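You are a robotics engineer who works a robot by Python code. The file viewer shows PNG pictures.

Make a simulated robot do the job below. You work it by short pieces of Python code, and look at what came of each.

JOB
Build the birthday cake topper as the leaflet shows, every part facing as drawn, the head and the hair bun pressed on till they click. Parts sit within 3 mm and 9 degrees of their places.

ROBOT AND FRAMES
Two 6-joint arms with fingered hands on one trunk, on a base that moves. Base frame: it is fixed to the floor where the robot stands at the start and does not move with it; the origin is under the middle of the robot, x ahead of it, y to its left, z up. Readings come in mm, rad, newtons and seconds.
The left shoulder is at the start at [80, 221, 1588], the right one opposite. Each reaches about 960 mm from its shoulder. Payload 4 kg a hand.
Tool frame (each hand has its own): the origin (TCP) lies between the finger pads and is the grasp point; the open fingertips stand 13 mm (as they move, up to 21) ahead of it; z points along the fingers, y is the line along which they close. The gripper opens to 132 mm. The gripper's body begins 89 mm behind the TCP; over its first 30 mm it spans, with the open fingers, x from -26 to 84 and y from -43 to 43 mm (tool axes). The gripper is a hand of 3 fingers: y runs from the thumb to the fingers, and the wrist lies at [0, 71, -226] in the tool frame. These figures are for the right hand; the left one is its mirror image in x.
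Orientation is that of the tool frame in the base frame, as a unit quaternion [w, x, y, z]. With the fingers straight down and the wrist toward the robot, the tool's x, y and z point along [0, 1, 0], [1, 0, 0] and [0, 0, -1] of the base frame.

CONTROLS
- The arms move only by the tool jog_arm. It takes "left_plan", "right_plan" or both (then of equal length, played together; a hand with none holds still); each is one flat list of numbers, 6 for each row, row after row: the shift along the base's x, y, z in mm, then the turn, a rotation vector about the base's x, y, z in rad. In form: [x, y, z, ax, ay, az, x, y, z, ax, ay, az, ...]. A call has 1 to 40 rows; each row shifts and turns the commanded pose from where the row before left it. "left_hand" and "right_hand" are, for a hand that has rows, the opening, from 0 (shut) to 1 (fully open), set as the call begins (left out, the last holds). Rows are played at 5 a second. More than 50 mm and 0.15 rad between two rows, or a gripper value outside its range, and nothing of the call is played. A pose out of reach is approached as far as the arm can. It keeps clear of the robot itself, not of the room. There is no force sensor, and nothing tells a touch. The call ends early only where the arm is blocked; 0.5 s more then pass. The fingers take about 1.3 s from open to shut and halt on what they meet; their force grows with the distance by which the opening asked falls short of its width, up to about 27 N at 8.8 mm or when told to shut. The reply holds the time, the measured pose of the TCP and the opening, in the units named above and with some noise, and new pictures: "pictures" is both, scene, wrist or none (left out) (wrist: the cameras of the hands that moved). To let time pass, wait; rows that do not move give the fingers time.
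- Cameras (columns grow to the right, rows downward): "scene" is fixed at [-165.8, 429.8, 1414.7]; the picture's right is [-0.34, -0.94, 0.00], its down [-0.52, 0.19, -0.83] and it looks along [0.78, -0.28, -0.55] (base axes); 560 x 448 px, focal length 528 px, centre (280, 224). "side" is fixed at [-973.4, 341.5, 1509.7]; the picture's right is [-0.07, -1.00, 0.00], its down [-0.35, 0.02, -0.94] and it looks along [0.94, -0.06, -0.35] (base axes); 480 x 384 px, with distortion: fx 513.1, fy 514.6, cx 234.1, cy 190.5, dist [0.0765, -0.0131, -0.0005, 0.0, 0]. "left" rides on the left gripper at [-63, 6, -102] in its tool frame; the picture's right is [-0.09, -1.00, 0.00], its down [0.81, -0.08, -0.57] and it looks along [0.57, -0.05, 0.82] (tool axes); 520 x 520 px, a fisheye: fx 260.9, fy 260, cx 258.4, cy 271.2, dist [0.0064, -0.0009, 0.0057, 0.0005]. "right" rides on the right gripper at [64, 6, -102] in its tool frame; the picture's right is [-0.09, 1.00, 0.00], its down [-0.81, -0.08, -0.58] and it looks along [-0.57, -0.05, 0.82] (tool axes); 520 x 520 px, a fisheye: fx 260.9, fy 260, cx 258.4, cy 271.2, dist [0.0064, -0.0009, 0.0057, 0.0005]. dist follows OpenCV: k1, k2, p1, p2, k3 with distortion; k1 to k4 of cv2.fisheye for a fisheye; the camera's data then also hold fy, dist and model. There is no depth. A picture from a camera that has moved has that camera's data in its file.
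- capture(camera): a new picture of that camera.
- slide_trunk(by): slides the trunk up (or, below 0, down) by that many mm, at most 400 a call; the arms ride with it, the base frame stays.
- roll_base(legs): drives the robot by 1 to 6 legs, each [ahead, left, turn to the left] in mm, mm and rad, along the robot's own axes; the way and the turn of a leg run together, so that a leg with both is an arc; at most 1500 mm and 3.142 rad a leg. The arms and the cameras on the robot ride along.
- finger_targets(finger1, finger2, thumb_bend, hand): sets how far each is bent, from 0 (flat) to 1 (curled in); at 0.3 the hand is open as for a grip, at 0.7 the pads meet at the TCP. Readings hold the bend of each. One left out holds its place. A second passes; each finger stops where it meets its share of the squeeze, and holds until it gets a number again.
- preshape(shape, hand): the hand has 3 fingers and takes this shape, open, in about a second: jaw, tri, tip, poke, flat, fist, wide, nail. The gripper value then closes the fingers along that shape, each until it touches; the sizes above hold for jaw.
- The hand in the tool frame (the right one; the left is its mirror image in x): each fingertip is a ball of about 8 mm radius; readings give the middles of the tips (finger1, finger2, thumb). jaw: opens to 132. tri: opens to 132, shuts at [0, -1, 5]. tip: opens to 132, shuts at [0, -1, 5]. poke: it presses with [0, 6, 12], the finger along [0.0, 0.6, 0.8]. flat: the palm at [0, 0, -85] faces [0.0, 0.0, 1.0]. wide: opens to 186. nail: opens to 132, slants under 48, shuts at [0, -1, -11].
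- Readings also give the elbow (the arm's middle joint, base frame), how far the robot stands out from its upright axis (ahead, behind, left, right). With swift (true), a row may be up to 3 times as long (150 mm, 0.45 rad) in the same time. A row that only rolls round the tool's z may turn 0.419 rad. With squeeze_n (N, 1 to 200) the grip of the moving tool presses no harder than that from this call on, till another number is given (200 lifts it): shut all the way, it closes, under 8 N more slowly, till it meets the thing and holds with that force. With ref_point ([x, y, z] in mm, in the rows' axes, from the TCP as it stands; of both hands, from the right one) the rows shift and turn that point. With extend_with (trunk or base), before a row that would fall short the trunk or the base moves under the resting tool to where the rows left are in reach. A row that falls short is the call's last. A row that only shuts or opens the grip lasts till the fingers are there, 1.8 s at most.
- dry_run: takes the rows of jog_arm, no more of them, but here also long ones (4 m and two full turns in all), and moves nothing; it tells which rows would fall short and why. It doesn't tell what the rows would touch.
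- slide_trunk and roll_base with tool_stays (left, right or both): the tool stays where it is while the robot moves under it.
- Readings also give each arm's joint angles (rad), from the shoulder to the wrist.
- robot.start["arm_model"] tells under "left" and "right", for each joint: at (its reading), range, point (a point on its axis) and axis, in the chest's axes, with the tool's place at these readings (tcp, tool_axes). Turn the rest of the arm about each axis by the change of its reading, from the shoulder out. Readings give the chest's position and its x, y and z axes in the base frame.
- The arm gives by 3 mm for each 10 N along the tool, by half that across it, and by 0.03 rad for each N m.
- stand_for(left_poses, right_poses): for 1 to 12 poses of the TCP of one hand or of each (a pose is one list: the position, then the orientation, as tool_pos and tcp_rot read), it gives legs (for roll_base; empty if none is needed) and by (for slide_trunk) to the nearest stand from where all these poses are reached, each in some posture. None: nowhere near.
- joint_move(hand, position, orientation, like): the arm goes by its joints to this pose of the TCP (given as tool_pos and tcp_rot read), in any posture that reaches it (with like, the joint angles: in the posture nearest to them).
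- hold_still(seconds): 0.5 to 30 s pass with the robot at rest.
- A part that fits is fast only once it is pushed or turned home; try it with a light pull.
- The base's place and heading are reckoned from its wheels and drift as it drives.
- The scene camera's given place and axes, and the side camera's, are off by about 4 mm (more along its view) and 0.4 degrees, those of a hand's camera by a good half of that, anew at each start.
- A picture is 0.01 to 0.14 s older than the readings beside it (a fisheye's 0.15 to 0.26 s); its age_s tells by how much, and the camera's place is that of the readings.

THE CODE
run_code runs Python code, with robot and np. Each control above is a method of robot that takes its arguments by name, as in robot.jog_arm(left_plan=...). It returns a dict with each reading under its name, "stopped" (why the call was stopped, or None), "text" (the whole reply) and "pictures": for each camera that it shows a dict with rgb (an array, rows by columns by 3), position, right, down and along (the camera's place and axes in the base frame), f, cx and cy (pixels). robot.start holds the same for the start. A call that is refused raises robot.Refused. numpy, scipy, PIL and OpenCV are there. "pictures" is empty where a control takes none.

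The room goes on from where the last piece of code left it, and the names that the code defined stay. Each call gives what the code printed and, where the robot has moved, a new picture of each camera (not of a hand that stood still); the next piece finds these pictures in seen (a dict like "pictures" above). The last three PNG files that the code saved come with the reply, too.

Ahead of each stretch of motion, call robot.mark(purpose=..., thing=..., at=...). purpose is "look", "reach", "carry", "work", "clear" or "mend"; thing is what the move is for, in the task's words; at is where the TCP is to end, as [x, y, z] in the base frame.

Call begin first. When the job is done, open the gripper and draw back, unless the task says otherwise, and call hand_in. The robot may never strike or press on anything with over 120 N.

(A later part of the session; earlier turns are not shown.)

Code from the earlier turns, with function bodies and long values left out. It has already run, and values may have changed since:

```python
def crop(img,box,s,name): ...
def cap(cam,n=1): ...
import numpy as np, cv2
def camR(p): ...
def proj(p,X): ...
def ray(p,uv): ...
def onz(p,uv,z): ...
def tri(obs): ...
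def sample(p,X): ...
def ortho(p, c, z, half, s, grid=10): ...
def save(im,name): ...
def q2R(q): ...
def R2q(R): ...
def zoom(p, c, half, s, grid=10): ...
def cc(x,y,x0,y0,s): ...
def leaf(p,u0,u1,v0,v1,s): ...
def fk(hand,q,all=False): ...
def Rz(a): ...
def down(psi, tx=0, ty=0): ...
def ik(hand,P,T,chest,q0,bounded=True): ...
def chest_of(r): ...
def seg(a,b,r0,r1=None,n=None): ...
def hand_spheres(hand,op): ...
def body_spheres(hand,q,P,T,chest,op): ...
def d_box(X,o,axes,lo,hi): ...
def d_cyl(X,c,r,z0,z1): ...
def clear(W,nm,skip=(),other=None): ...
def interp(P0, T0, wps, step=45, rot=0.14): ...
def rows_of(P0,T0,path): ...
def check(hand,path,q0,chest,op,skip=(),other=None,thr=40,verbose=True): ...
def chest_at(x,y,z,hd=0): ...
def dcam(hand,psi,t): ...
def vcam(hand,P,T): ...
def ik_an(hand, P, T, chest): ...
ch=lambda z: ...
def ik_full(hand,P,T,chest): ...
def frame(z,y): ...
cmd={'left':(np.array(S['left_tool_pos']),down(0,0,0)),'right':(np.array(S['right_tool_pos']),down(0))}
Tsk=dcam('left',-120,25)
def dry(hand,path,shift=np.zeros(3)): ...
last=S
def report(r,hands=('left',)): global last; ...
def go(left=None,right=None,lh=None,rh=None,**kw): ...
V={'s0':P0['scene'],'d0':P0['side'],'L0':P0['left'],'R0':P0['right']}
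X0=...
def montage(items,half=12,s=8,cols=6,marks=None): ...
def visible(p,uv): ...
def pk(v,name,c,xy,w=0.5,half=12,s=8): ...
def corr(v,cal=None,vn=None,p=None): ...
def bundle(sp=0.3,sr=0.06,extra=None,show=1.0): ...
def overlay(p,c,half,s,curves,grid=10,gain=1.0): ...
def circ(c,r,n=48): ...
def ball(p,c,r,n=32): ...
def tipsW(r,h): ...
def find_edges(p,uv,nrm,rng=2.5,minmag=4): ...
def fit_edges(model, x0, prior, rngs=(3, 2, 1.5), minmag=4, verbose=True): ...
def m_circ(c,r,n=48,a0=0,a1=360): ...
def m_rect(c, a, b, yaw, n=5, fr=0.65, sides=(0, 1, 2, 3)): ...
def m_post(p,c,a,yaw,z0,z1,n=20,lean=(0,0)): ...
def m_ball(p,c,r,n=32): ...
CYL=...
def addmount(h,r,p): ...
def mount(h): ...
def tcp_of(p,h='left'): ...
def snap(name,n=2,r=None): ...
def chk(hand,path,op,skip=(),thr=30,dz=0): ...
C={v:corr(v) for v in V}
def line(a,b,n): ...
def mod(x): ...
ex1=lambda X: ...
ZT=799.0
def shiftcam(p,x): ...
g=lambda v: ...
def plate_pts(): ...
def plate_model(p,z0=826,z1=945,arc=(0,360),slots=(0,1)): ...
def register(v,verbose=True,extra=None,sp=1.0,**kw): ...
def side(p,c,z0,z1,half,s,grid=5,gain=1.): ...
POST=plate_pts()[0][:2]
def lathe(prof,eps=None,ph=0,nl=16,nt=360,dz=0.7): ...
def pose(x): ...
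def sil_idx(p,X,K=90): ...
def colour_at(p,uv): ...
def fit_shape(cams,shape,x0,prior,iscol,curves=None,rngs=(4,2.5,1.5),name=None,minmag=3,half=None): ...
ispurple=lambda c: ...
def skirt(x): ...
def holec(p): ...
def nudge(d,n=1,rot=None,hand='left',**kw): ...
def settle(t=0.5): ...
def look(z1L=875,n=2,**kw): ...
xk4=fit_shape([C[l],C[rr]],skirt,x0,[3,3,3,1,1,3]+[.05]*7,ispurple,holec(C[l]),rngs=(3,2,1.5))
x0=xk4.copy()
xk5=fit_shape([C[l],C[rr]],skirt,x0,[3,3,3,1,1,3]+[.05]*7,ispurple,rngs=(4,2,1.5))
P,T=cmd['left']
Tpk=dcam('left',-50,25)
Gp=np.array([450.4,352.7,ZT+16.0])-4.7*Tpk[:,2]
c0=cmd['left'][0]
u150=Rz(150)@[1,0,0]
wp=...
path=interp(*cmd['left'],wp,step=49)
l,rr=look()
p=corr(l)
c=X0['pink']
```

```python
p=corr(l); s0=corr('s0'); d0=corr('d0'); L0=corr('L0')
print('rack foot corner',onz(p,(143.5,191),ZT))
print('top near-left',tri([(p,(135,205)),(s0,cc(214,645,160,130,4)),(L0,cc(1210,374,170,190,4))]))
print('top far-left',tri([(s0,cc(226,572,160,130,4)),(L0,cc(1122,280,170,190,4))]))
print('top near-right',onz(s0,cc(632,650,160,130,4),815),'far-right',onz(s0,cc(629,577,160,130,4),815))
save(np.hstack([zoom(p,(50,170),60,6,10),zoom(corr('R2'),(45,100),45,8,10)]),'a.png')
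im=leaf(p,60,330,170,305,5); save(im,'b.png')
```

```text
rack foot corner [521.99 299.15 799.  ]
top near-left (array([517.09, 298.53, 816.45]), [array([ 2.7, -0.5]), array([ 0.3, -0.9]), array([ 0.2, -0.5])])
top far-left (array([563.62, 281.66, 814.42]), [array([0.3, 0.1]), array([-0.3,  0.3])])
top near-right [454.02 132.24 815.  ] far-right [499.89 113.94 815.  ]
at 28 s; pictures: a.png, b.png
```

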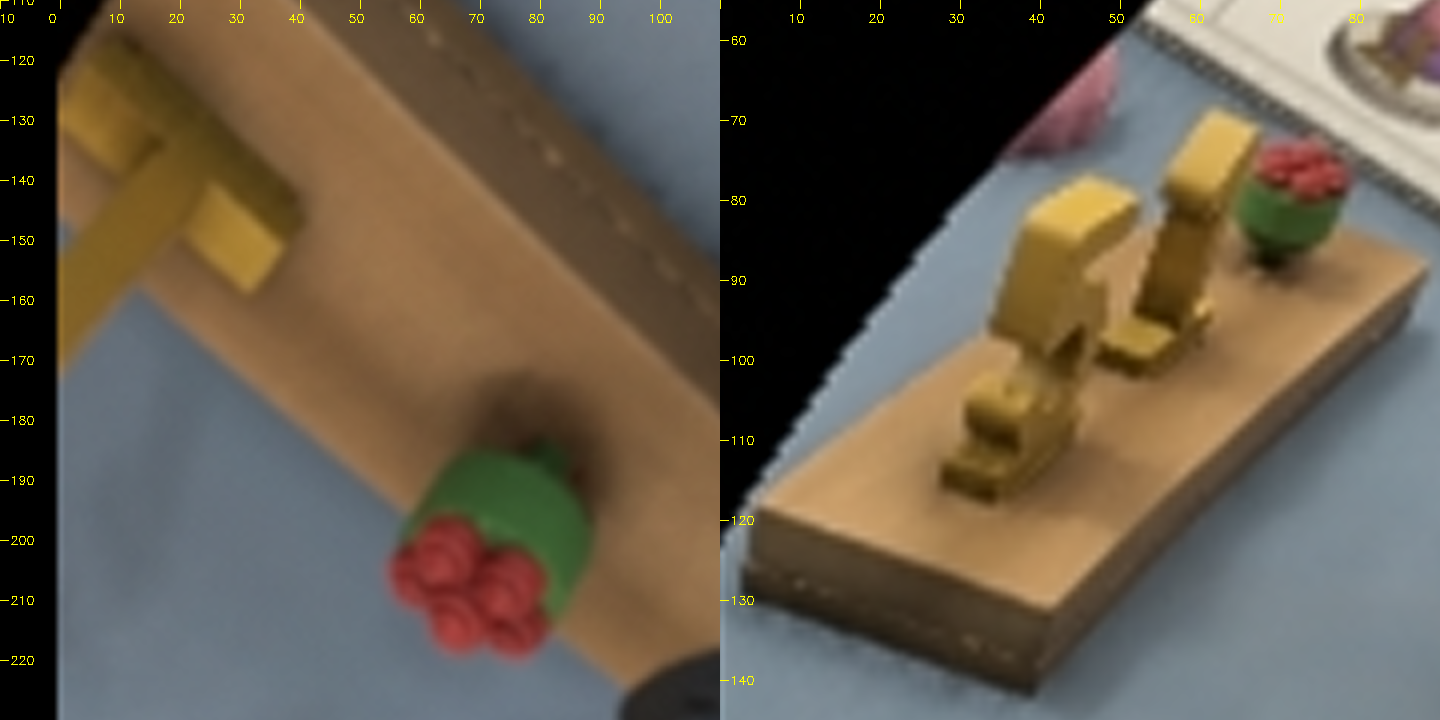

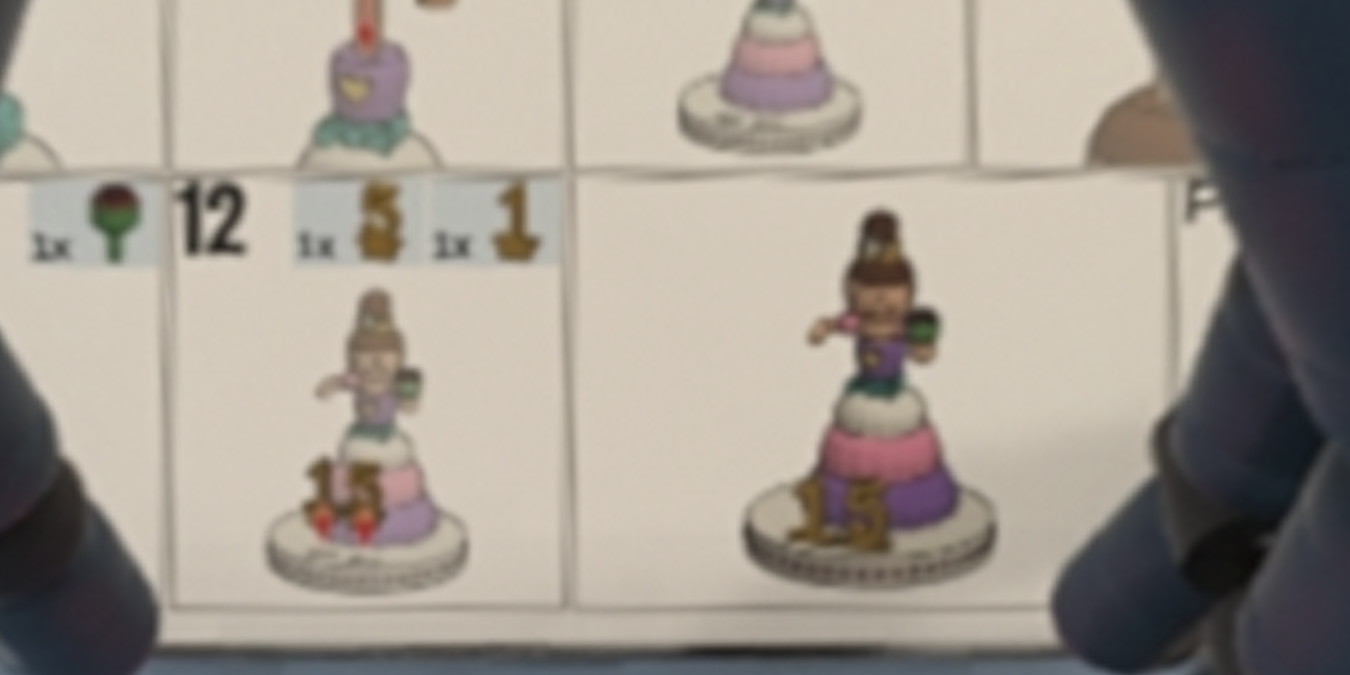

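```python
Gp=np.array([452.5,352.2,ZT+16.5])-4.7*Tpk[:,2]
robot.mark(purpose='reach',thing='pink skirt tier',at=Gp.tolist())
r=go(left=interp(*cmd['left'],[(Gp+[0,0,12],Tpk,2),(Gp,Tpk,1)]),lh=92/132)
r=go(left=[cmd['left']],lh=0,squeeze_n=12)
V['Lpk']=cap('left',2); p=corr('Lpk')
x=fit_edges(lambda x:[(p,*m_circ([x[0],x[1],825.0],x[2],32))],[452.5,352.2,5.9],[5,5,1],rngs=(8,3,1.5))
P_,T_=tcp_of(V['Lpk']); print(P_,'hole in tool',T_.T@(np.r_[x[:2],825]-P_))
```

```text
t 28.8 stopped None chest [175.1, -19.7, 1588.9] base [176.2, -22.6, -0.009]
left [451.6 350.3 819.3] err [ 0.62 -0.62 -0.46] rot(deg) [-0.1   0.26  0.01] open 91.9 tips [[-12.1, 53.4, 4.8], [11.9, 53.1, 5.8], [-0.6, -55.3, 5.0]] q [ 0.21 -0.39  1.45 -0.86 -1.24 -0.55]
t 31.0 stopped None chest [175.5, -19.7, 1588.9] base [176.2, -22.6, -0.009]
left [451.  351.1 819. ] err [ 0.02  0.18 -0.76] rot(deg) [-0.21  0.22 -0.02] open 62.4 tips [[-11.6, 40.9, 5.2], [12.0, 38.1, 4.4], [0.2, -40.1, 4.0]] q [ 0.21 -0.39  1.45 -0.86 -1.24 -0.55]
fit [453.75 349.78   5.91] +- [0.05 0.05 0.04] n [32] mad 0.04
[451.09 348.11 819.85] hole in tool [ 4.98  0.43 -3.38]
at 31 s; pictures: scene, left, side
```

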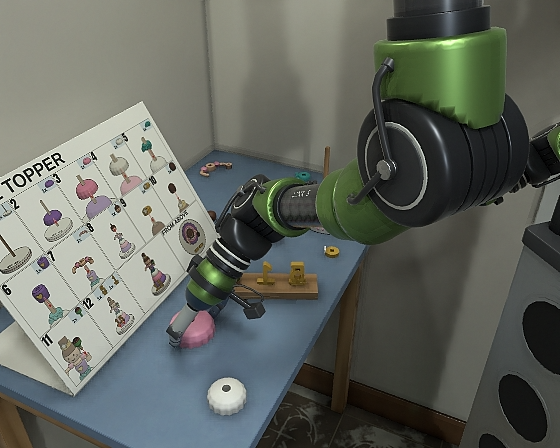

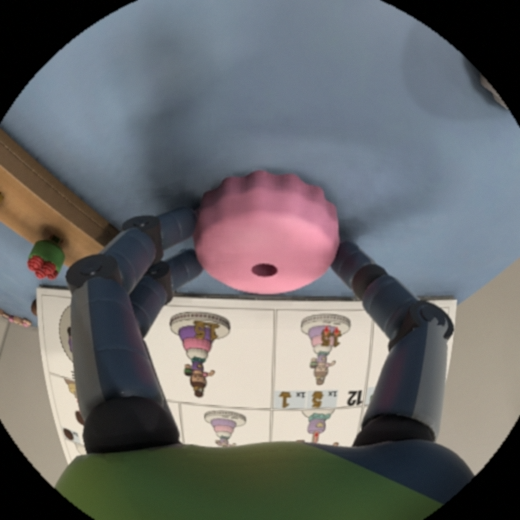

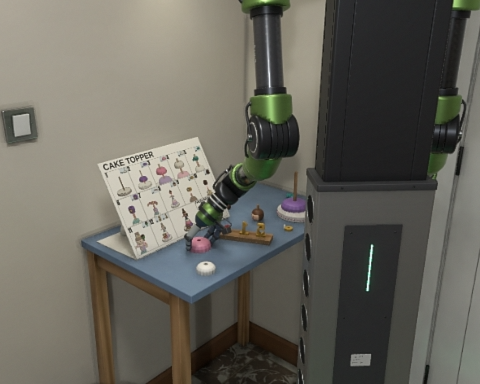

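```python
del CYL['pink']
c0=cmd['left'][0]; H=np.array([POST[0]-0.4,POST[1]+1.5,980.0])
wp=[(c0+[0,0,15],Tpk),(c0+[0,0,60],Tpk),((480,300,925),dcam('left',-60,25)),((570,170,975),dcam('left',-90,25)),((665,55,998),dcam('left',-115,25)),(H+[-6,6,14],Tsk),(H+[0,0,5],Tsk),(H,Tsk)]
path=interp(*cmd['left'],wp,step=49); chk('left',path,66)
robot.mark(purpose='carry',thing='pink skirt tier',at=[H[0],H[1],868.5])
r=go(left=path)
l,rr=look(); register(l,z0=860,z1=890,extra=None); register(rr,z0=855)
ispink=lambda c:(c[:,0]>c[:,1]*1.3)&(c[:,2]>c[:,1]*0.98)&(c[:,0]>c[:,2]*1.1)
x0=[POST[0],POST[1],959.5,0,0,150,36,1.1,0.2,3.8,20.8,10.2,26]
xk=fit_shape([C[l],C[rr]],skirt,x0,[3,3,3,1.5,1.5,8,2,1,1,2,2,4,.5],ispink,holec(C[l]),name='a.png',rngs=(5,3,2,1.5))
print('offset',xk[:2]-POST)
save(side(C[rr],POST,935,1000,55,10,gain=1.3),'b.png')
```

```text
left rows 16 ikerr 0.0 q_end [-0.54  0.03  1.57 -0.74 -1.28 -1.28] margin [1.32 0.65 0.64 2.01 0.46 1.69] maxstep 0.19
    ['table 19 tip@0']
   dry: every row is in reach
t 34.7 stopped None chest [177.3, -20.5, 1588.1] base [176.2, -22.6, -0.009]
left [706.9  11.5 982. ] err [0.32 0.73 2.  ] rot(deg) [-0.01  0.24 -0.18] open 62.2 tips [[-12.0, 40.3, 4.9], [12.0, 38.1, 4.4], [0.2, -40.1, 4.0]] q [-0.54  0.02  1.58 -0.74 -1.28 -1.29]
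t 35.2 stopped None chest [177.4, -20.6, 1588.0] base [176.2, -22.6, -0.009]
left [707.1  11.6 982. ] err [0.52 0.83 2.  ] rot(deg) [-0.01  0.24 -0.18] open 62.2 tips [[-12.0, 40.3, 4.9], [12.0, 38.1, 4.4], [0.2, -40.1, 4.0]] q [-0.54  0.02  1.58 -0.74 -1.28 -1.29]
L13 tcp by camera [707.33   9.28 980.18]
L13 fit [-0.12  0.29  1.99  0.35  0.36 -0.21] +- [0.62 0.28 0.36 0.08 0.13 0.11] n [86, 20, 20, 40] mad 0.12
R13 fit [-1.79 -0.19  1.33  0.02 -0.02  0.18] +- [0.37 0.38 0.43 0.06 0.06 0.09] n [72, 20, 20, 40] mad 0.09
fit [708.07   8.53 960.62   0.06   0.2  137.82  35.65   1.12  -0.02   2.61  20.28  10.66  26.2 ] 
 +- [0.15 0.09 0.13 0.15 0.19 0.19 0.13 0.05 0.16 0.2  0.26 0.2  0.13] n [72, 36] [24] mad 0.17
offset [ 1.09 -0.74]
at 35 s; pictures: scene, left, side, a.png, b.png
```

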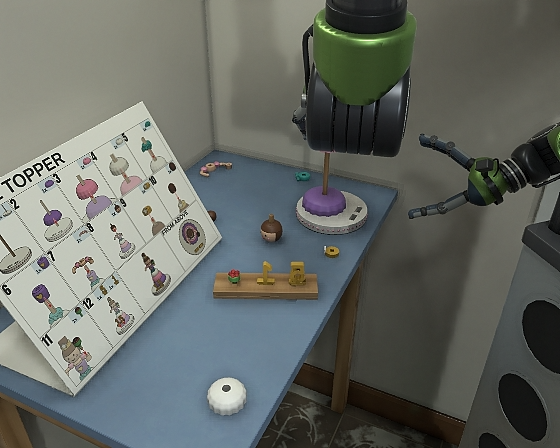

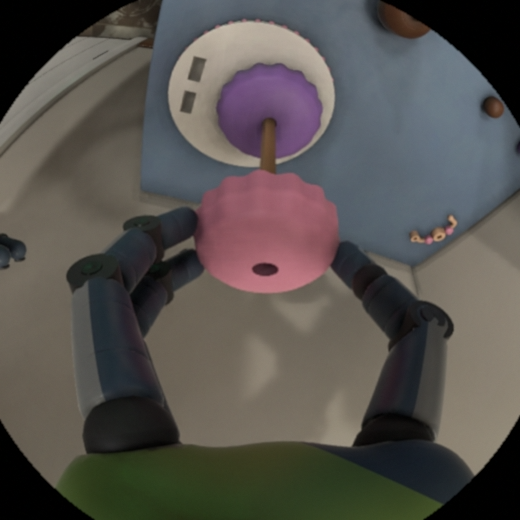

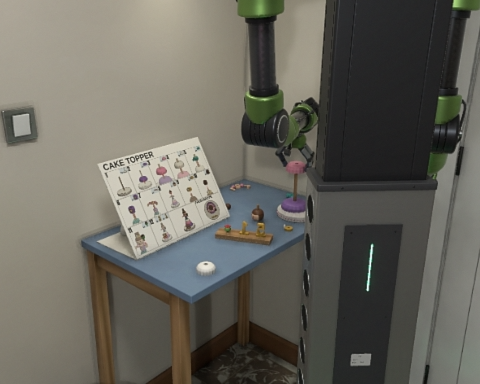

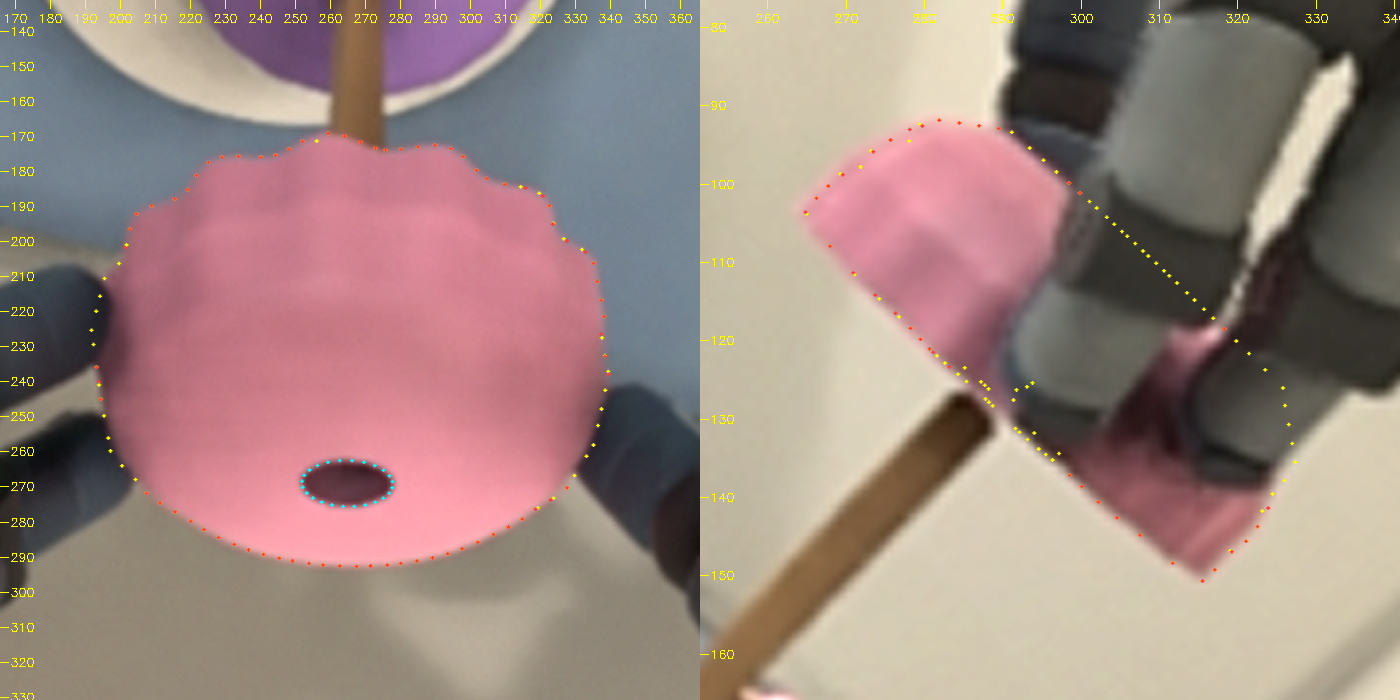

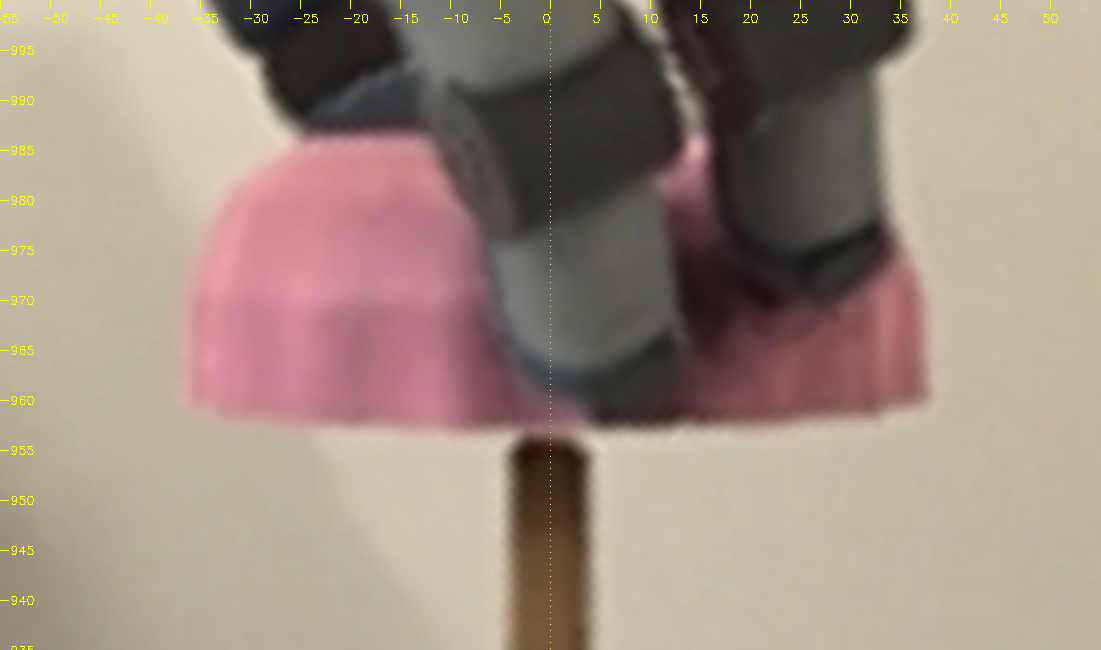

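```python
P,T=cmd['left']; d=np.array([-0.8,0.5,0])
r=go(left=interp(P,T,[(P+d+[0,0,-3],T,1),(P+d+[0,0,-15],T,3)]))
l,rr=look(); register(l,z0=860,z1=885); register(rr,z0=855,z1=935)
x0=xk.copy(); x0[:3]+=d+[0,0,-15]
xk2=fit_shape([C[l],C[rr]],skirt,x0,[3,3,3,1,1,3]+[.1]*7,ispink,holec(C[l]),rngs=(3,2,1.5))
print('offset',xk2[:2]-POST)
save(side(C[rr],POST,925,990,55,10,gain=1.3),'b.png')
```

```text
t 36.6 stopped None chest [177.4, -20.6, 1588.0] base [176.2, -22.6, -0.009]
left [706.1  11.9 965.5] err [0.32 0.63 0.5 ] rot(deg) [-0.01  0.24 -0.18] open 62.2 tips [[-12.0, 40.3, 4.9], [12.0, 38.1, 4.4], [0.2, -40.1, 4.0]] q [-0.54  0.02  1.53 -0.75 -1.25 -1.25]
t 37.1 stopped None chest [177.4, -20.6, 1588.0] base [176.2, -22.6, -0.009]
left [705.9  11.8 965.5] err [0.12 0.53 0.5 ] rot(deg) [-0.01  0.24 -0.18] open 62.2 tips [[-12.0, 40.3, 4.9], [12.0, 38.1, 4.4], [0.2, -40.1, 4.0]] q [-0.54  0.02  1.53 -0.75 -1.25 -1.25]
L14 tcp by camera [705.56  11.98 966.11]
L14 fit [-0.76 -1.11  0.25  0.09  0.15 -0.26] +- [0.58 0.25 0.34 0.07 0.13 0.11] n [82, 20, 20, 40] mad 0.12
R14 fit [-1.7  -0.31  1.4   0.02 -0.    0.19] +- [0.37 0.38 0.43 0.06 0.07 0.09] n [71, 20, 20, 40] mad 0.09
fit [706.13   9.23 945.21  -0.25   0.13 137.8   35.77   1.12   0.03   2.65  20.28  10.66  26.2 ] 
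 +- [0.08 0.05 0.07 0.11 0.13 0.17 0.06 0.04 0.09 0.09 0.08 0.08 0.06] n [75, 43] [24] mad 0.13
offset [-0.85 -0.04]
at 37 s; pictures: scene, left, side, b.png
```

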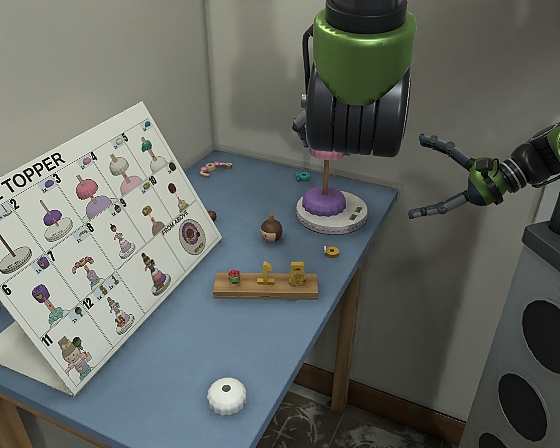

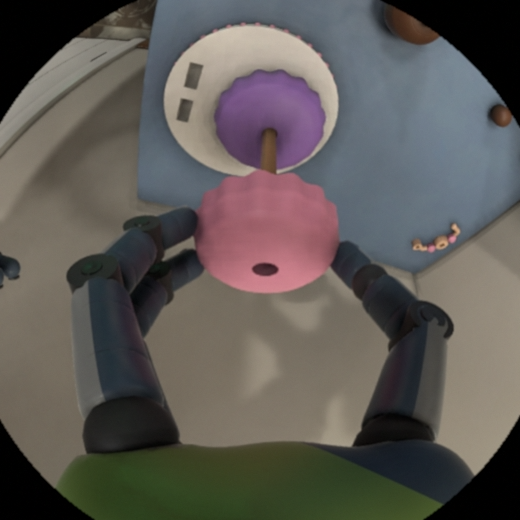

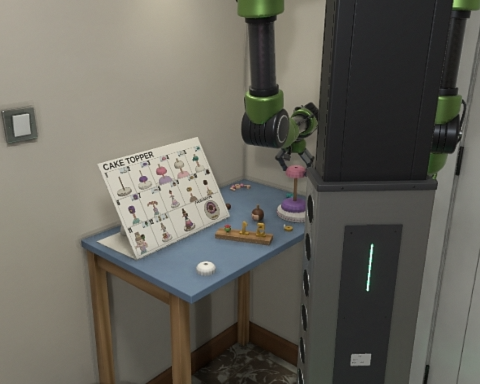

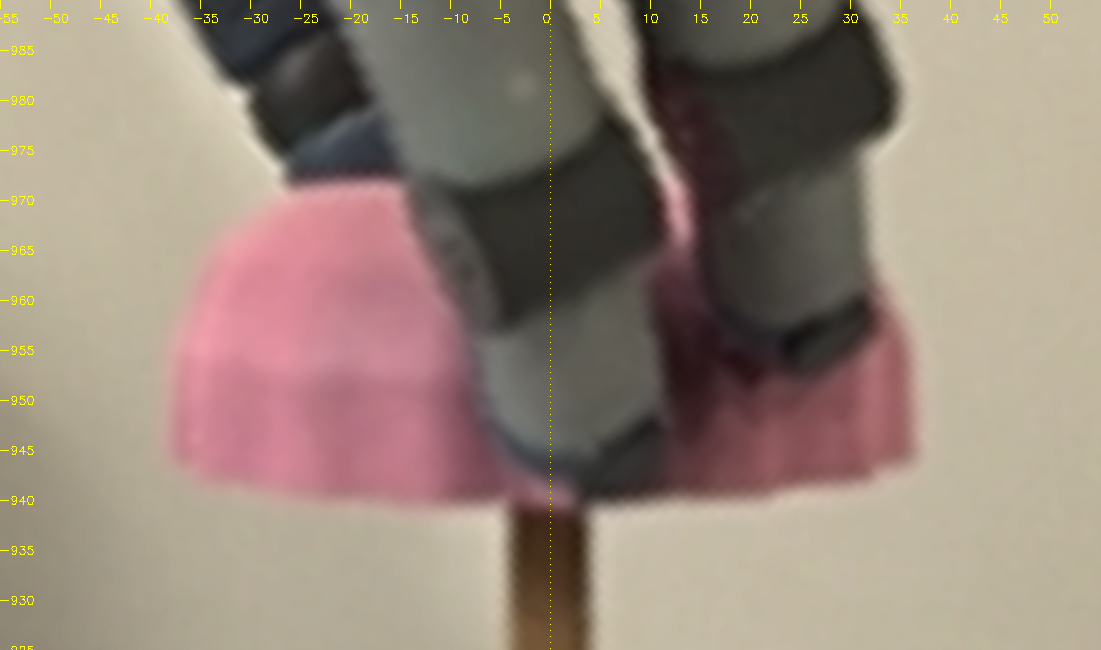

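```python
P,T=cmd['left']; d=np.array([0.5,0,0])
r=go(left=interp(P,T,[(P+d+[0,0,-8],T,1),(P+d+[0,0,-88],T,6),(P+d+[0,0,-97],T,2)]))
robot.mark(purpose='clear',thing='pink skirt tier',at=cmd['left'][0].tolist())
r=go(left=[cmd['left']],lh=86/132)
V['Rx']=cap('right',2); register('Rx',z1=0)
save(side(C['Rx'],POST,790,990,90,5,10,gain=1.3),'b.png')
CYL['pink']=(tuple(POST),37,847,873.5)
c0=cmd['left'][0]
for psi,t in ((-30,25),(-20,25),(-10,25),(-20,20)):
    Tw=dcam('left',psi,t); Gw=np.array([309,332,ZT+15.5])-4.7*Tw[:,2]
    wp=[(c0+[0,0,34]+u150*4,Tsk),(c0+[0,0,52]+u150*25,Tsk),(c0+[0,0,65]+u150*68,dcam('left',-116,25)),((560,150,930),dcam('left',-88,25)),((450,230,905),dcam('left',-52,25)),((360,300,880),dcam('left',psi-5,t)),(Gw+[0,0,40],Tw)]
    path=interp(*cmd['left'],wp+[(Gw,Tw)],step=49); print(psi,t); chk('left',path,76,skip=('white',))
```

```text
t 39.4 stopped None chest [177.4, -20.6, 1588.0] base [176.2, -22.6, -0.009]
left [706.4  12.3 869. ] err [0.12 1.03 1.  ] rot(deg) [-0.01  0.24 -0.18] open 62.2 tips [[-12.0, 40.3, 4.9], [12.0, 38.1, 4.4], [0.2, -40.1, 4.0]] q [-0.54  0.1   1.15 -0.86 -1.03 -1.01]
t 40.6 stopped None chest [177.4, -20.7, 1588.1] base [176.2, -22.6, -0.009]
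left [706.6  12.2 868.7] err [0.32 0.93 0.7 ] rot(deg) [-0.01  0.24 -0.18] open 84.5 tips [[-11.3, 50.6, 5.6], [12.0, 49.6, 4.8], [-0.2, -51.3, 4.3]] q [-0.54  0.1   1.15 -0.86 -1.03 -1.01]
Rx fit [-1.61 -0.15  1.48  0.08  0.08  0.09] +- [0.36 0.37 0.49 0.08 0.08 0.09] n [74, 20, 20] mad 0.13
-30 25
left rows 18 ikerr 0.0 q_end [ 0.2  -0.62  1.55 -0.75 -1.37 -0.23] margin [1.3  0.47 0.78 2.05 0.18 1.85] maxstep 0.23
    ['table 3 tip@17', 'pink 14 tip@0', 'post 30 finger@0']
   dry: every row is in reach
-20 25
left rows 19 ikerr 0.0 q_end [ 0.2  -0.57  1.53 -0.66 -1.49 -0.14] margin [1.3  0.51 0.78 2.05 0.17 1.85] maxstep 0.19
    ['table 3 tip@18', 'pink 14 tip@0', 'post 30 finger@0']
   dry: every row is in reach
-10 25
left rows 20 ikerr 0.0 q_end [ 0.23 -0.53  1.52 -0.58 -1.58 -0.06] margin [1.3  0.56 0.78 2.05 0.13 1.85] maxstep 0.17
    ['table 3 tip@19', 'pink 14 tip@0', 'post 30 finger@0']
   dry: every row is in reach
-20 20
left rows 19 ikerr 0.0 q_end [ 0.36 -0.57  1.56 -0.67 -1.45 -0.34] margin [1.3  0.52 0.78 2.05 0.18 1.85] maxstep 0.21
    ['table 4 tip@18', 'pink 14 tip@0', 'post 30 finger@0']
   dry: left hand would fall short: row 18 (row 18: the arm would meet the robot's body; short by 16.0 mm and 0.017 rad; no clear posture reaches the last pose from here; it does with the base 100.0 mm ahead and 0.0 to the left; it does with the tool turned by [0.087, 0.227, 0.087] rad about the base axes; with extend_with the robot looks for a place from which the rows are in reach)
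at 41 s; pictures: scene, left, side, b.png
```

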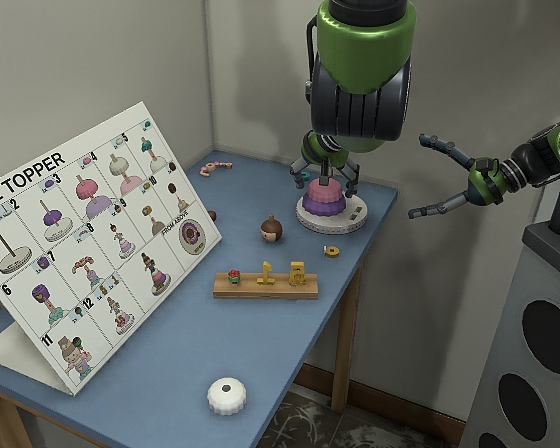

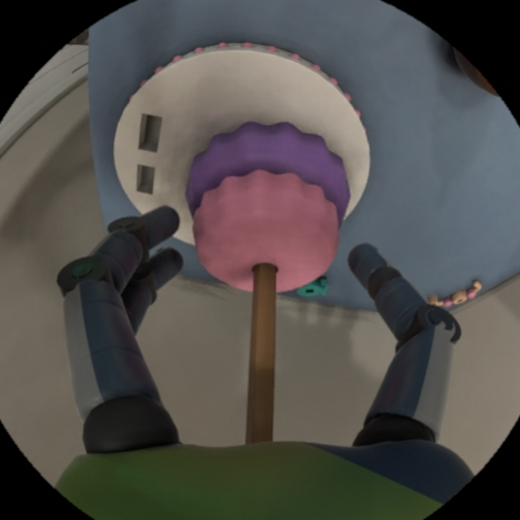

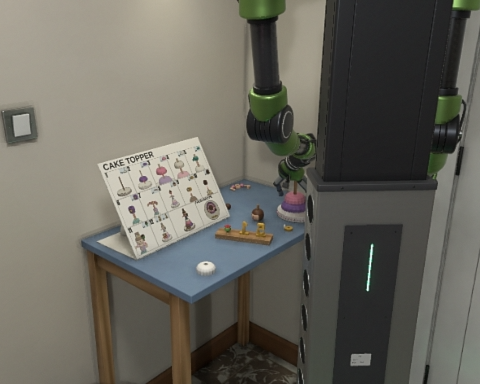

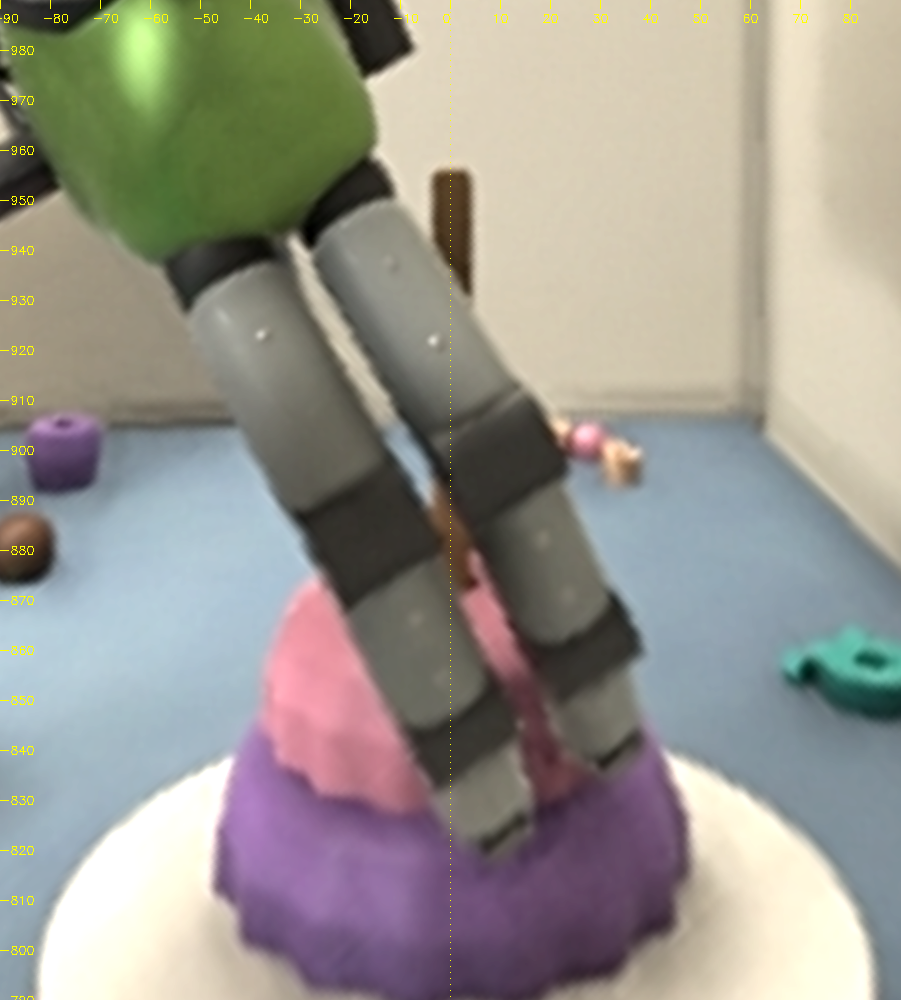

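```python
for psi,t in ((-10,20),(0,20),(10,20),(0,15),(15,15),(30,15),(30,10)):
    Tw=dcam('left',psi,t); Gw=np.array([309,332,ZT+10.5+12*np.sin(np.radians(t))])-4.7*Tw[:,2]
    wp=[(c0+[0,0,34]+u150*4,Tsk),(c0+[0,0,52]+u150*25,Tsk),(c0+[0,0,65]+u150*68,dcam('left',-116,25)),((560,150,930),dcam('left',-88,25)),((450,230,900),dcam('left',-52,25)),((360,300,865),dcam('left',psi-15,t+3)),(Gw+[0,0,35],Tw)]
    path=interp(*cmd['left'],wp+[(Gw,Tw)],step=49); print(psi,t,dry('left',path)[:150])
save(np.hstack([side(corr('R1'),X0['white'],790,835,40,9),side(corr('s0'),X0['white'],770,815+0,40,9)]),'a.png')
```

```text
-10 20 left hand would fall short: row 18 (row 18: the arm would meet the robot's body; short by 13.0 mm and 0.052 rad; no clear posture reaches the last pos
0 20 left hand would fall short: row 19 (row 19: the arm would meet the robot's body; short by 15.0 mm and 0.07 rad; no clear posture reaches the last pose
10 20 left hand would fall short: row 20 (row 20: the arm would meet the robot's body; short by 18.0 mm and 0.087 rad; another posture of the arm reaches th
0 15 left hand would fall short: row 19 (row 19: the arm would meet the robot's body; short by 31.0 mm and 0.14 rad; the last pose is in reach with the tru
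15 15 left hand would fall short: row 20, 21 (row 20: the arm would meet the robot's body; short by 5.0 mm and 0.017 rad; another posture of the arm reaches
30 15 every row is in reach
30 10 every row is in reach
at 41 s; pictures: scene, side, a.png
```

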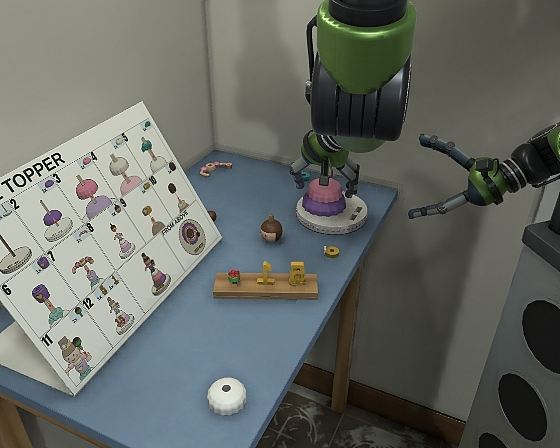

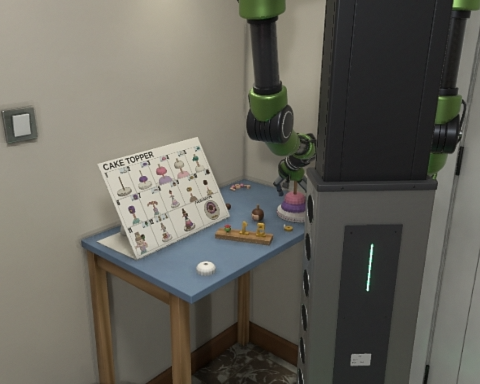

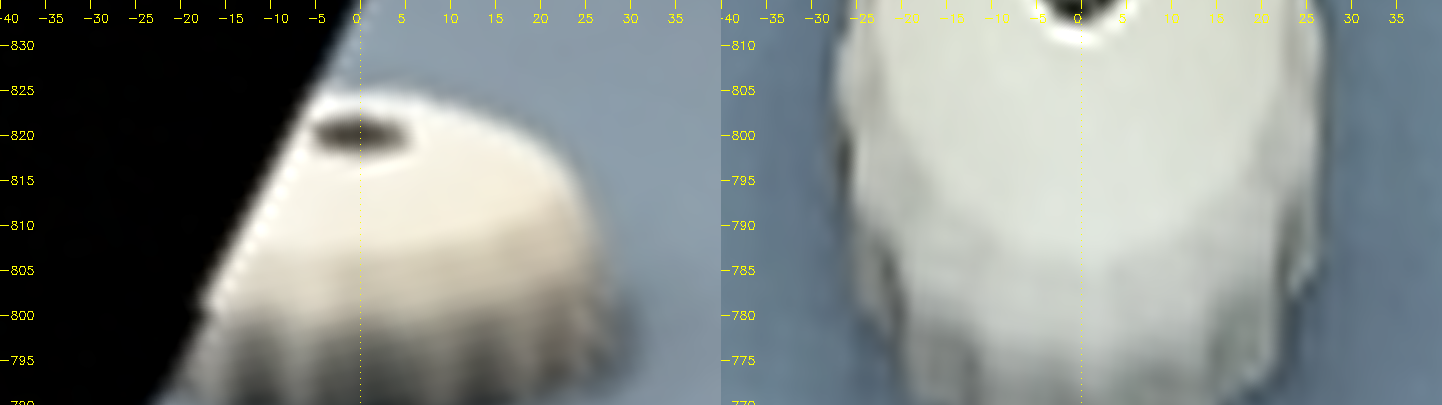

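```python
psi,t=30,10
Tw=dcam('left',psi,t); Gw=np.array([309,332,ZT+10.5+12*np.sin(np.radians(t))])-4.7*Tw[:,2]
wp=[(c0+[0,0,34]+u150*4,Tsk),(c0+[0,0,52]+u150*25,Tsk),(c0+[0,0,65]+u150*68,dcam('left',-116,25)),((560,150,930),dcam('left',-85,25)),((450,230,900),dcam('left',-42,25)),((360,300,862),dcam('left',5,17)),(Gw+[0,0,35],Tw)]
path=interp(*cmd['left'],wp,step=49); chk('left',path,76)
robot.mark(purpose='reach',thing='white skirt tier',at=Gw.tolist())
assert 'every row' in dry('left',path)
r=go(left=path,lh=80/132)
l,rr=look(); register(rr,z0=880)
p=corr(l); c=X0['white']
x=fit_edges(lambda x:[(p,*m_circ([x[0],x[1],821.0],x[2],32))],[c[0],c[1],5.9],[5,5,1],rngs=(8,3,1.5))
save(overlay(p,(260,200),150,3.2,[circ([x[0],x[1],821],6),circ([x[0],x[1],ZT],26)],20,1.1),'a.png')
save(side(C[rr],POST,790,970,90,5,10,gain=1.3),'b.png')
```

```text
left rows 23 ikerr 0.0 q_end [ 0.79 -0.42  1.64 -0.31 -1.86 -0.19] margin [1.08 0.71 0.81 2.05 0.08 1.85] maxstep 0.17
    ['pink 14 tip@0', 'white 22 tip@21', 'five 29 tip@11', 'one 29 tip@12', 'post 30 finger@0']
   dry: every row is in reach
t 46.3 stopped None chest [176.7, -19.1, 1587.2] base [176.2, -22.6, -0.009]
left [310.1 331.8 852.4] err [0.69 0.51 1.19] rot(deg) [-0.21 -0.2  -0.24] open 79.3 tips [[-11.6, 48.7, 4.8], [11.9, 47.2, 4.3], [0.9, -48.8, 4.2]] q [ 0.79 -0.42  1.64 -0.31 -1.86 -0.19]
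t 46.8 stopped None chest [176.7, -19.1, 1587.2] base [176.2, -22.6, -0.009]
left [310.5 331.7 852.2] err [1.09 0.41 0.99] rot(deg) [-0.21 -0.2  -0.24] open 79.3 tips [[-11.6, 48.7, 4.8], [11.9, 47.2, 4.3], [0.9, -48.8, 4.2]] q [ 0.79 -0.42  1.64 -0.31 -1.86 -0.19]
L15 tcp by camera [310.85 331.78 853.27]
R15 fit [-2.26 -0.06  1.34  0.01 -0.06  0.1 ] +- [0.34 0.35 0.45 0.06 0.07 0.08] n [72, 20, 20, 40] mad 0.09
fit [309.21 333.52   5.97] +- [0.05 0.05 0.04] n [32] mad 0.08
at 47 s; pictures: scene, left, side, a.png, b.png
```

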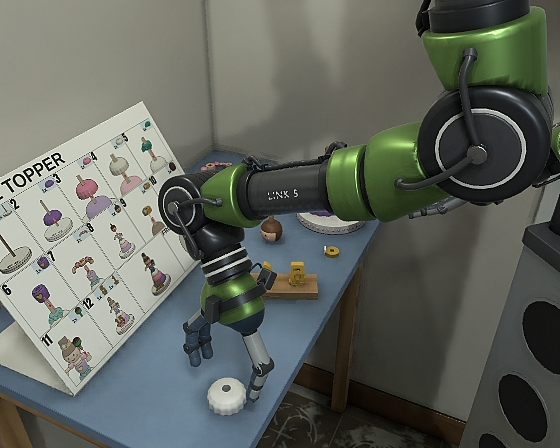

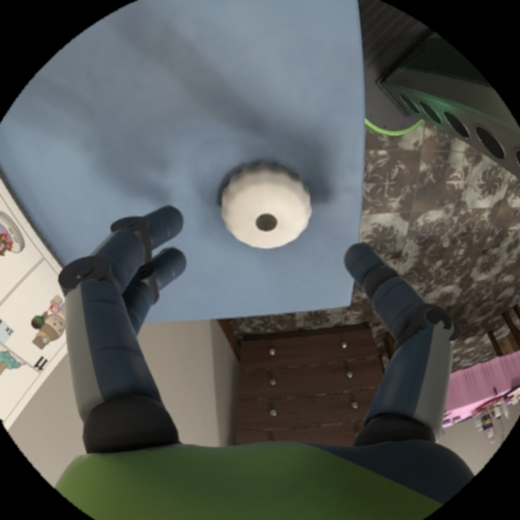

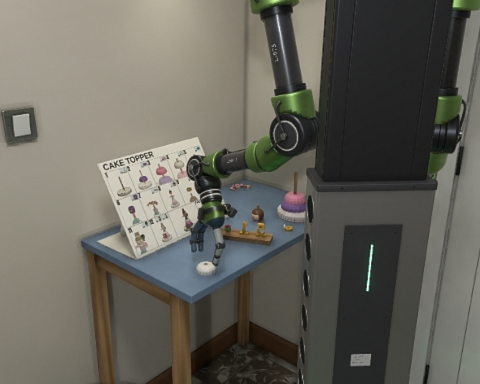

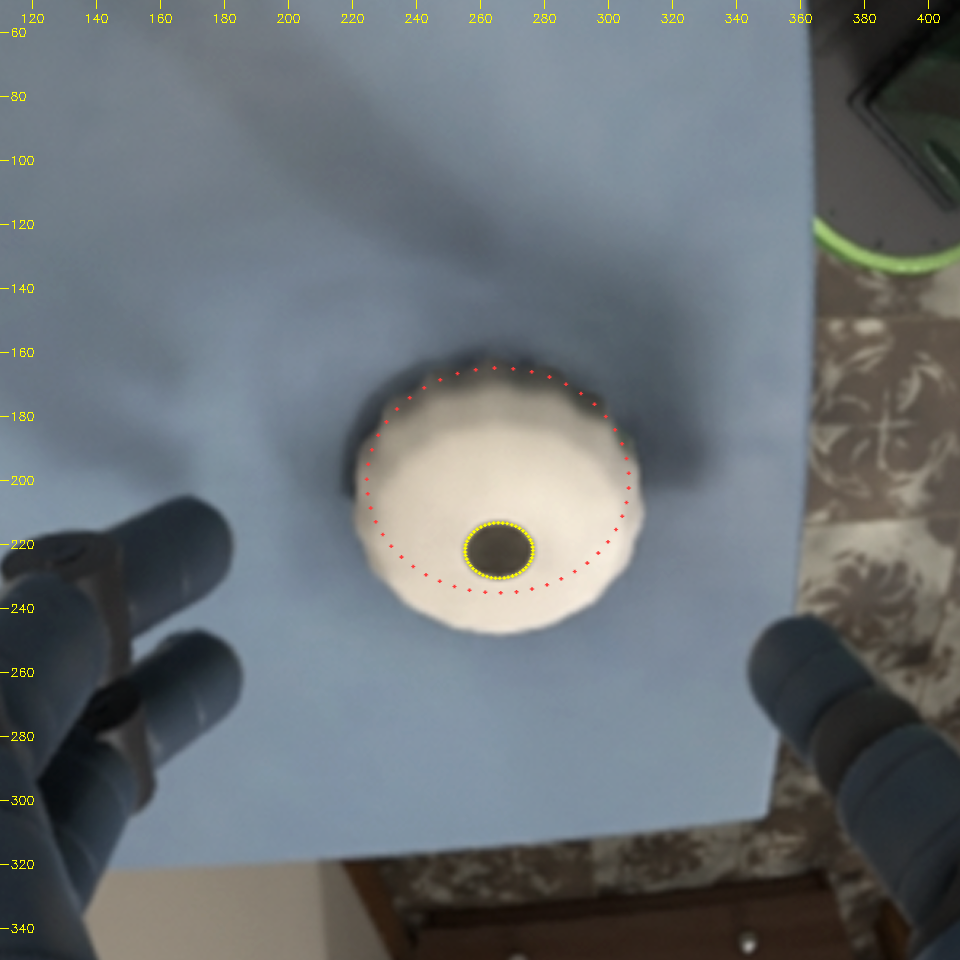

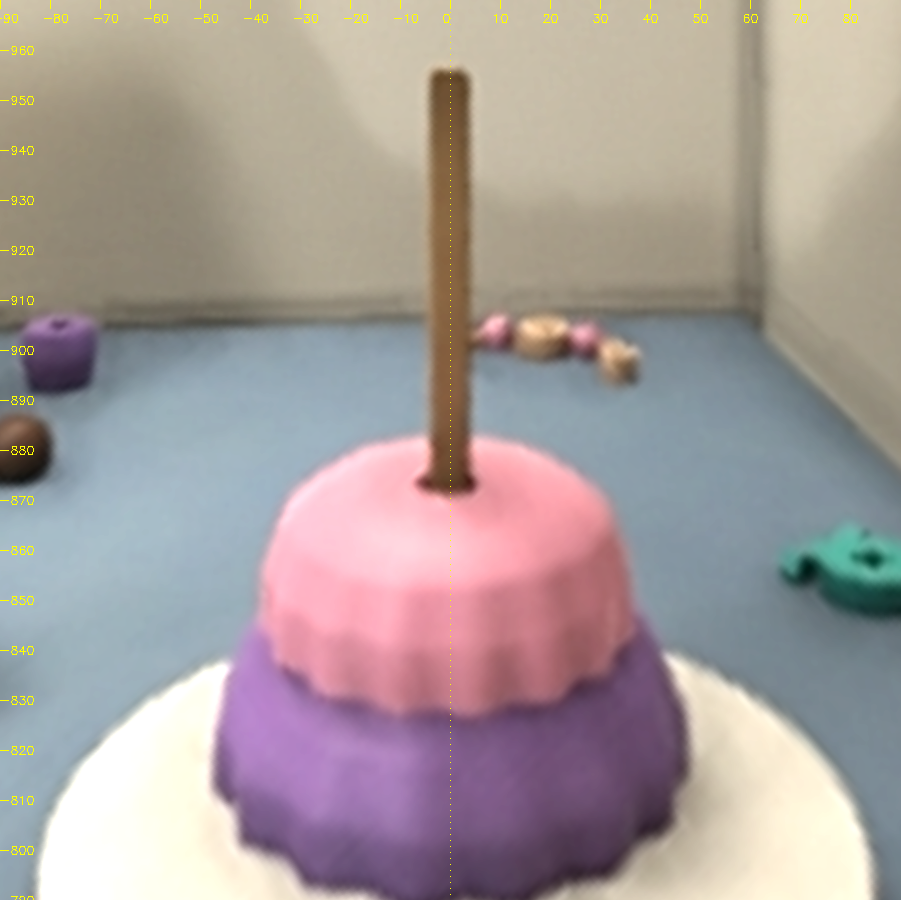

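```python
P,T=cmd['left']; Gw=P+[-1.2,1.0,-36.3]
r=go(left=interp(P,T,[(Gw+[0,0,10],T,2),(Gw,T,1)]),lh=72/132)
r=go(left=[cmd['left']],lh=0,squeeze_n=10)
V['Lw']=cap('left',2); p=corr('Lw')
x=fit_edges(lambda x:[(p,*m_circ([x[0],x[1],821.0],x[2],32))],[309,333.5,5.9],[5,5,1],rngs=(8,3,1.5))
P_,T_=tcp_of(V['Lw']); ht=T_.T@(np.r_[x[:2],821]-P_); print(P_,'hole in tool',ht)
Tw2=dcam('left',-120,10); off=Tw2@ht; print(off)
c0=cmd['left'][0]; H=np.array([POST[0]-off[0]+1.5,POST[1]-off[1]-0.3,955.8+3.5+17.5])
wp=[(c0+[0,0,15],Tw),(c0+[0,0,38],Tw),((360,300,868),dcam('left',5,17)),((445,232,905),dcam('left',-45,23)),((560,150,960),dcam('left',-88,18)),((665,55,994),dcam('left',-116,11)),(H+[-6,6,14],Tw2),(H+[0,0,5],Tw2),(H,Tw2)]
path=interp(*cmd['left'],wp,step=49); del CYL['white']; chk('left',path,50,thr=45)
```

```text
t 47.9 stopped None chest [176.7, -19.1, 1587.3] base [176.2, -22.6, -0.009]
left [309.4 333.2 817.8] err [1.19 0.91 2.89] rot(deg) [-0.11 -0.25 -0.25] open 70.4 tips [[-12.4, 43.2, 4.5], [11.8, 42.7, 4.6], [0.4, -44.8, 3.4]] q [ 0.79 -0.37  1.49 -0.3  -1.76 -0.16]
t 49.6 stopped None chest [176.6, -19.4, 1587.1] base [176.2, -22.6, -0.009]
left [309.2 333.1 817.8] err [0.99 0.81 2.89] rot(deg) [ 0.01 -0.06 -0.14] open 48.3 tips [[-12.3, 35.3, 5.4], [11.9, 33.4, 4.8], [0.0, -30.1, 2.8]] q [ 0.79 -0.37  1.49 -0.3  -1.76 -0.16]
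fit [312.68 334.36   5.98] +- [0.04 0.05 0.03] n [32] mad 0.08
[310.17 332.51 815.77] hole in tool [ 1.26  3.1  -5.08]
[-1.25 -2.87  5.22]
left rows 27 ikerr 0.0 q_end [-0.54  0.18  1.43 -0.7  -1.48 -1.47] margin [1.07 0.69 0.7  2.11 0.08 1.5 ] maxstep 0.15
    ['table 16 tip@0', 'post 22 tip@26', 'one 42 tip@12', 'five 42 tip@13']
   dry: left hand would fall short: row 5, 6, 7, 8, 9, 10, 11, 12, 13, 14, 15, 16, 17, 18, 19, 21, 22, 23, 24, 25 (row 5: the arm would meet the robot's body; short by 11.0 mm and 0.07 rad; another posture of the arm reaches the last pose; with extend_with the robot looks for a place from which the rows are in reach)
at 50 s; pictures: scene, left, side
```

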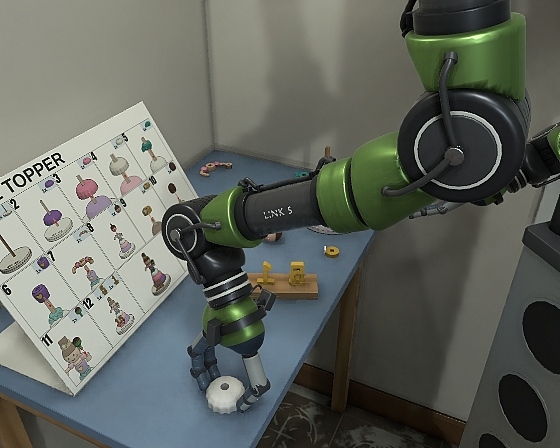

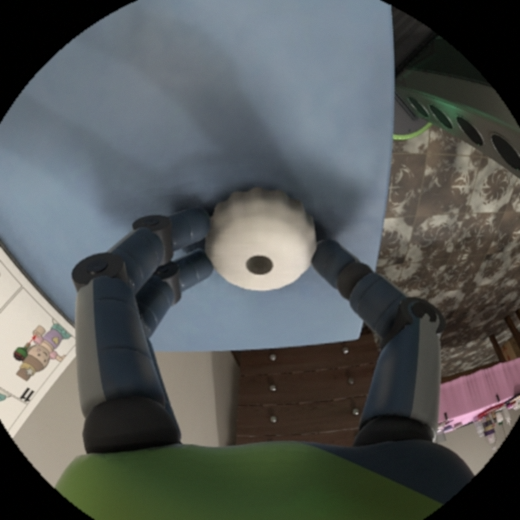

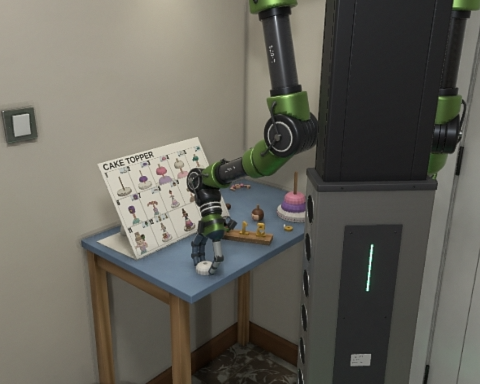

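```python
wp=[(c0+[0,0,15],Tw),(c0+[12,-3,32],Tw),((375,305,858),dcam('left',8,17)),((455,240,905),dcam('left',-45,24)),((560,150,960),dcam('left',-88,18)),((665,55,994),dcam('left',-116,11)),(H+[-6,6,14],Tw2),(H+[0,0,5],Tw2),(H,Tw2)]
path=interp(*cmd['left'],wp,step=49); chk('left',path,50,thr=45)
assert 'every row' in dry('left',path)
robot.mark(purpose='carry',thing='white skirt tier',at=[H[0],H[1],891])
r=go(left=path)
l,rr=look(); register(l,z0=882,z1=900); register(rr,z0=882)
iswhite=lambda c:(c.min(1)>95)&(np.abs(c[:,0]-c[:,2])<40)&(c[:,0]>=c[:,2])
save(side(C[rr],POST,935,1000,55,10,gain=1.2),'b.png'); save(zoom(V[l],(260,190),120,4,20),'a.png')
```

```text
left rows 26 ikerr 0.0 q_end [-0.54  0.18  1.43 -0.7  -1.48 -1.47] margin [1.07 0.71 0.7  2.11 0.09 1.5 ] maxstep 0.17
    ['table 16 tip@0', 'post 22 tip@25', 'one 35 tip@11', 'five 44 tip@12']
   dry: every row is in reach
t 55.3 stopped None chest [178.4, -20.0, 1587.6] base [176.2, -22.6, -0.009]
left [710.8  13.2 978.3] err [1.08 1.37 1.5 ] rot(deg) [ 0.27 -0.17 -0.11] open 46.7 tips [[-11.1, 33.8, 4.7], [11.6, 31.3, 5.1], [0.3, -31.4, 4.1]] q [-0.54  0.18  1.43 -0.71 -1.48 -1.47]
t 55.8 stopped None chest [178.8, -20.2, 1587.5] base [176.2, -22.6, -0.009]
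left [711.2  13.1 978.2] err [1.48 1.27 1.4 ] rot(deg) [ 0.27 -0.17 -0.11] open 46.7 tips [[-11.1, 33.8, 4.7], [11.6, 31.3, 5.1], [0.3, -31.4, 4.1]] q [-0.54  0.18  1.43 -0.71 -1.48 -1.47]
L16 tcp by camera [711.55  11.19 976.45]
L16 fit [-2.09 -0.37  1.04  0.17  0.1  -0.08] +- [0.72 0.36 0.31 0.09 0.15 0.09] n [77, 20, 20, 37] mad 0.11
R16 fit [-2.17  0.32  1.12  0.   -0.06  0.04] +- [0.31 0.31 0.45 0.06 0.07 0.07] n [73, 20, 20, 40] mad 0.08
at 56 s; pictures: scene, left, side, b.png, a.png
```

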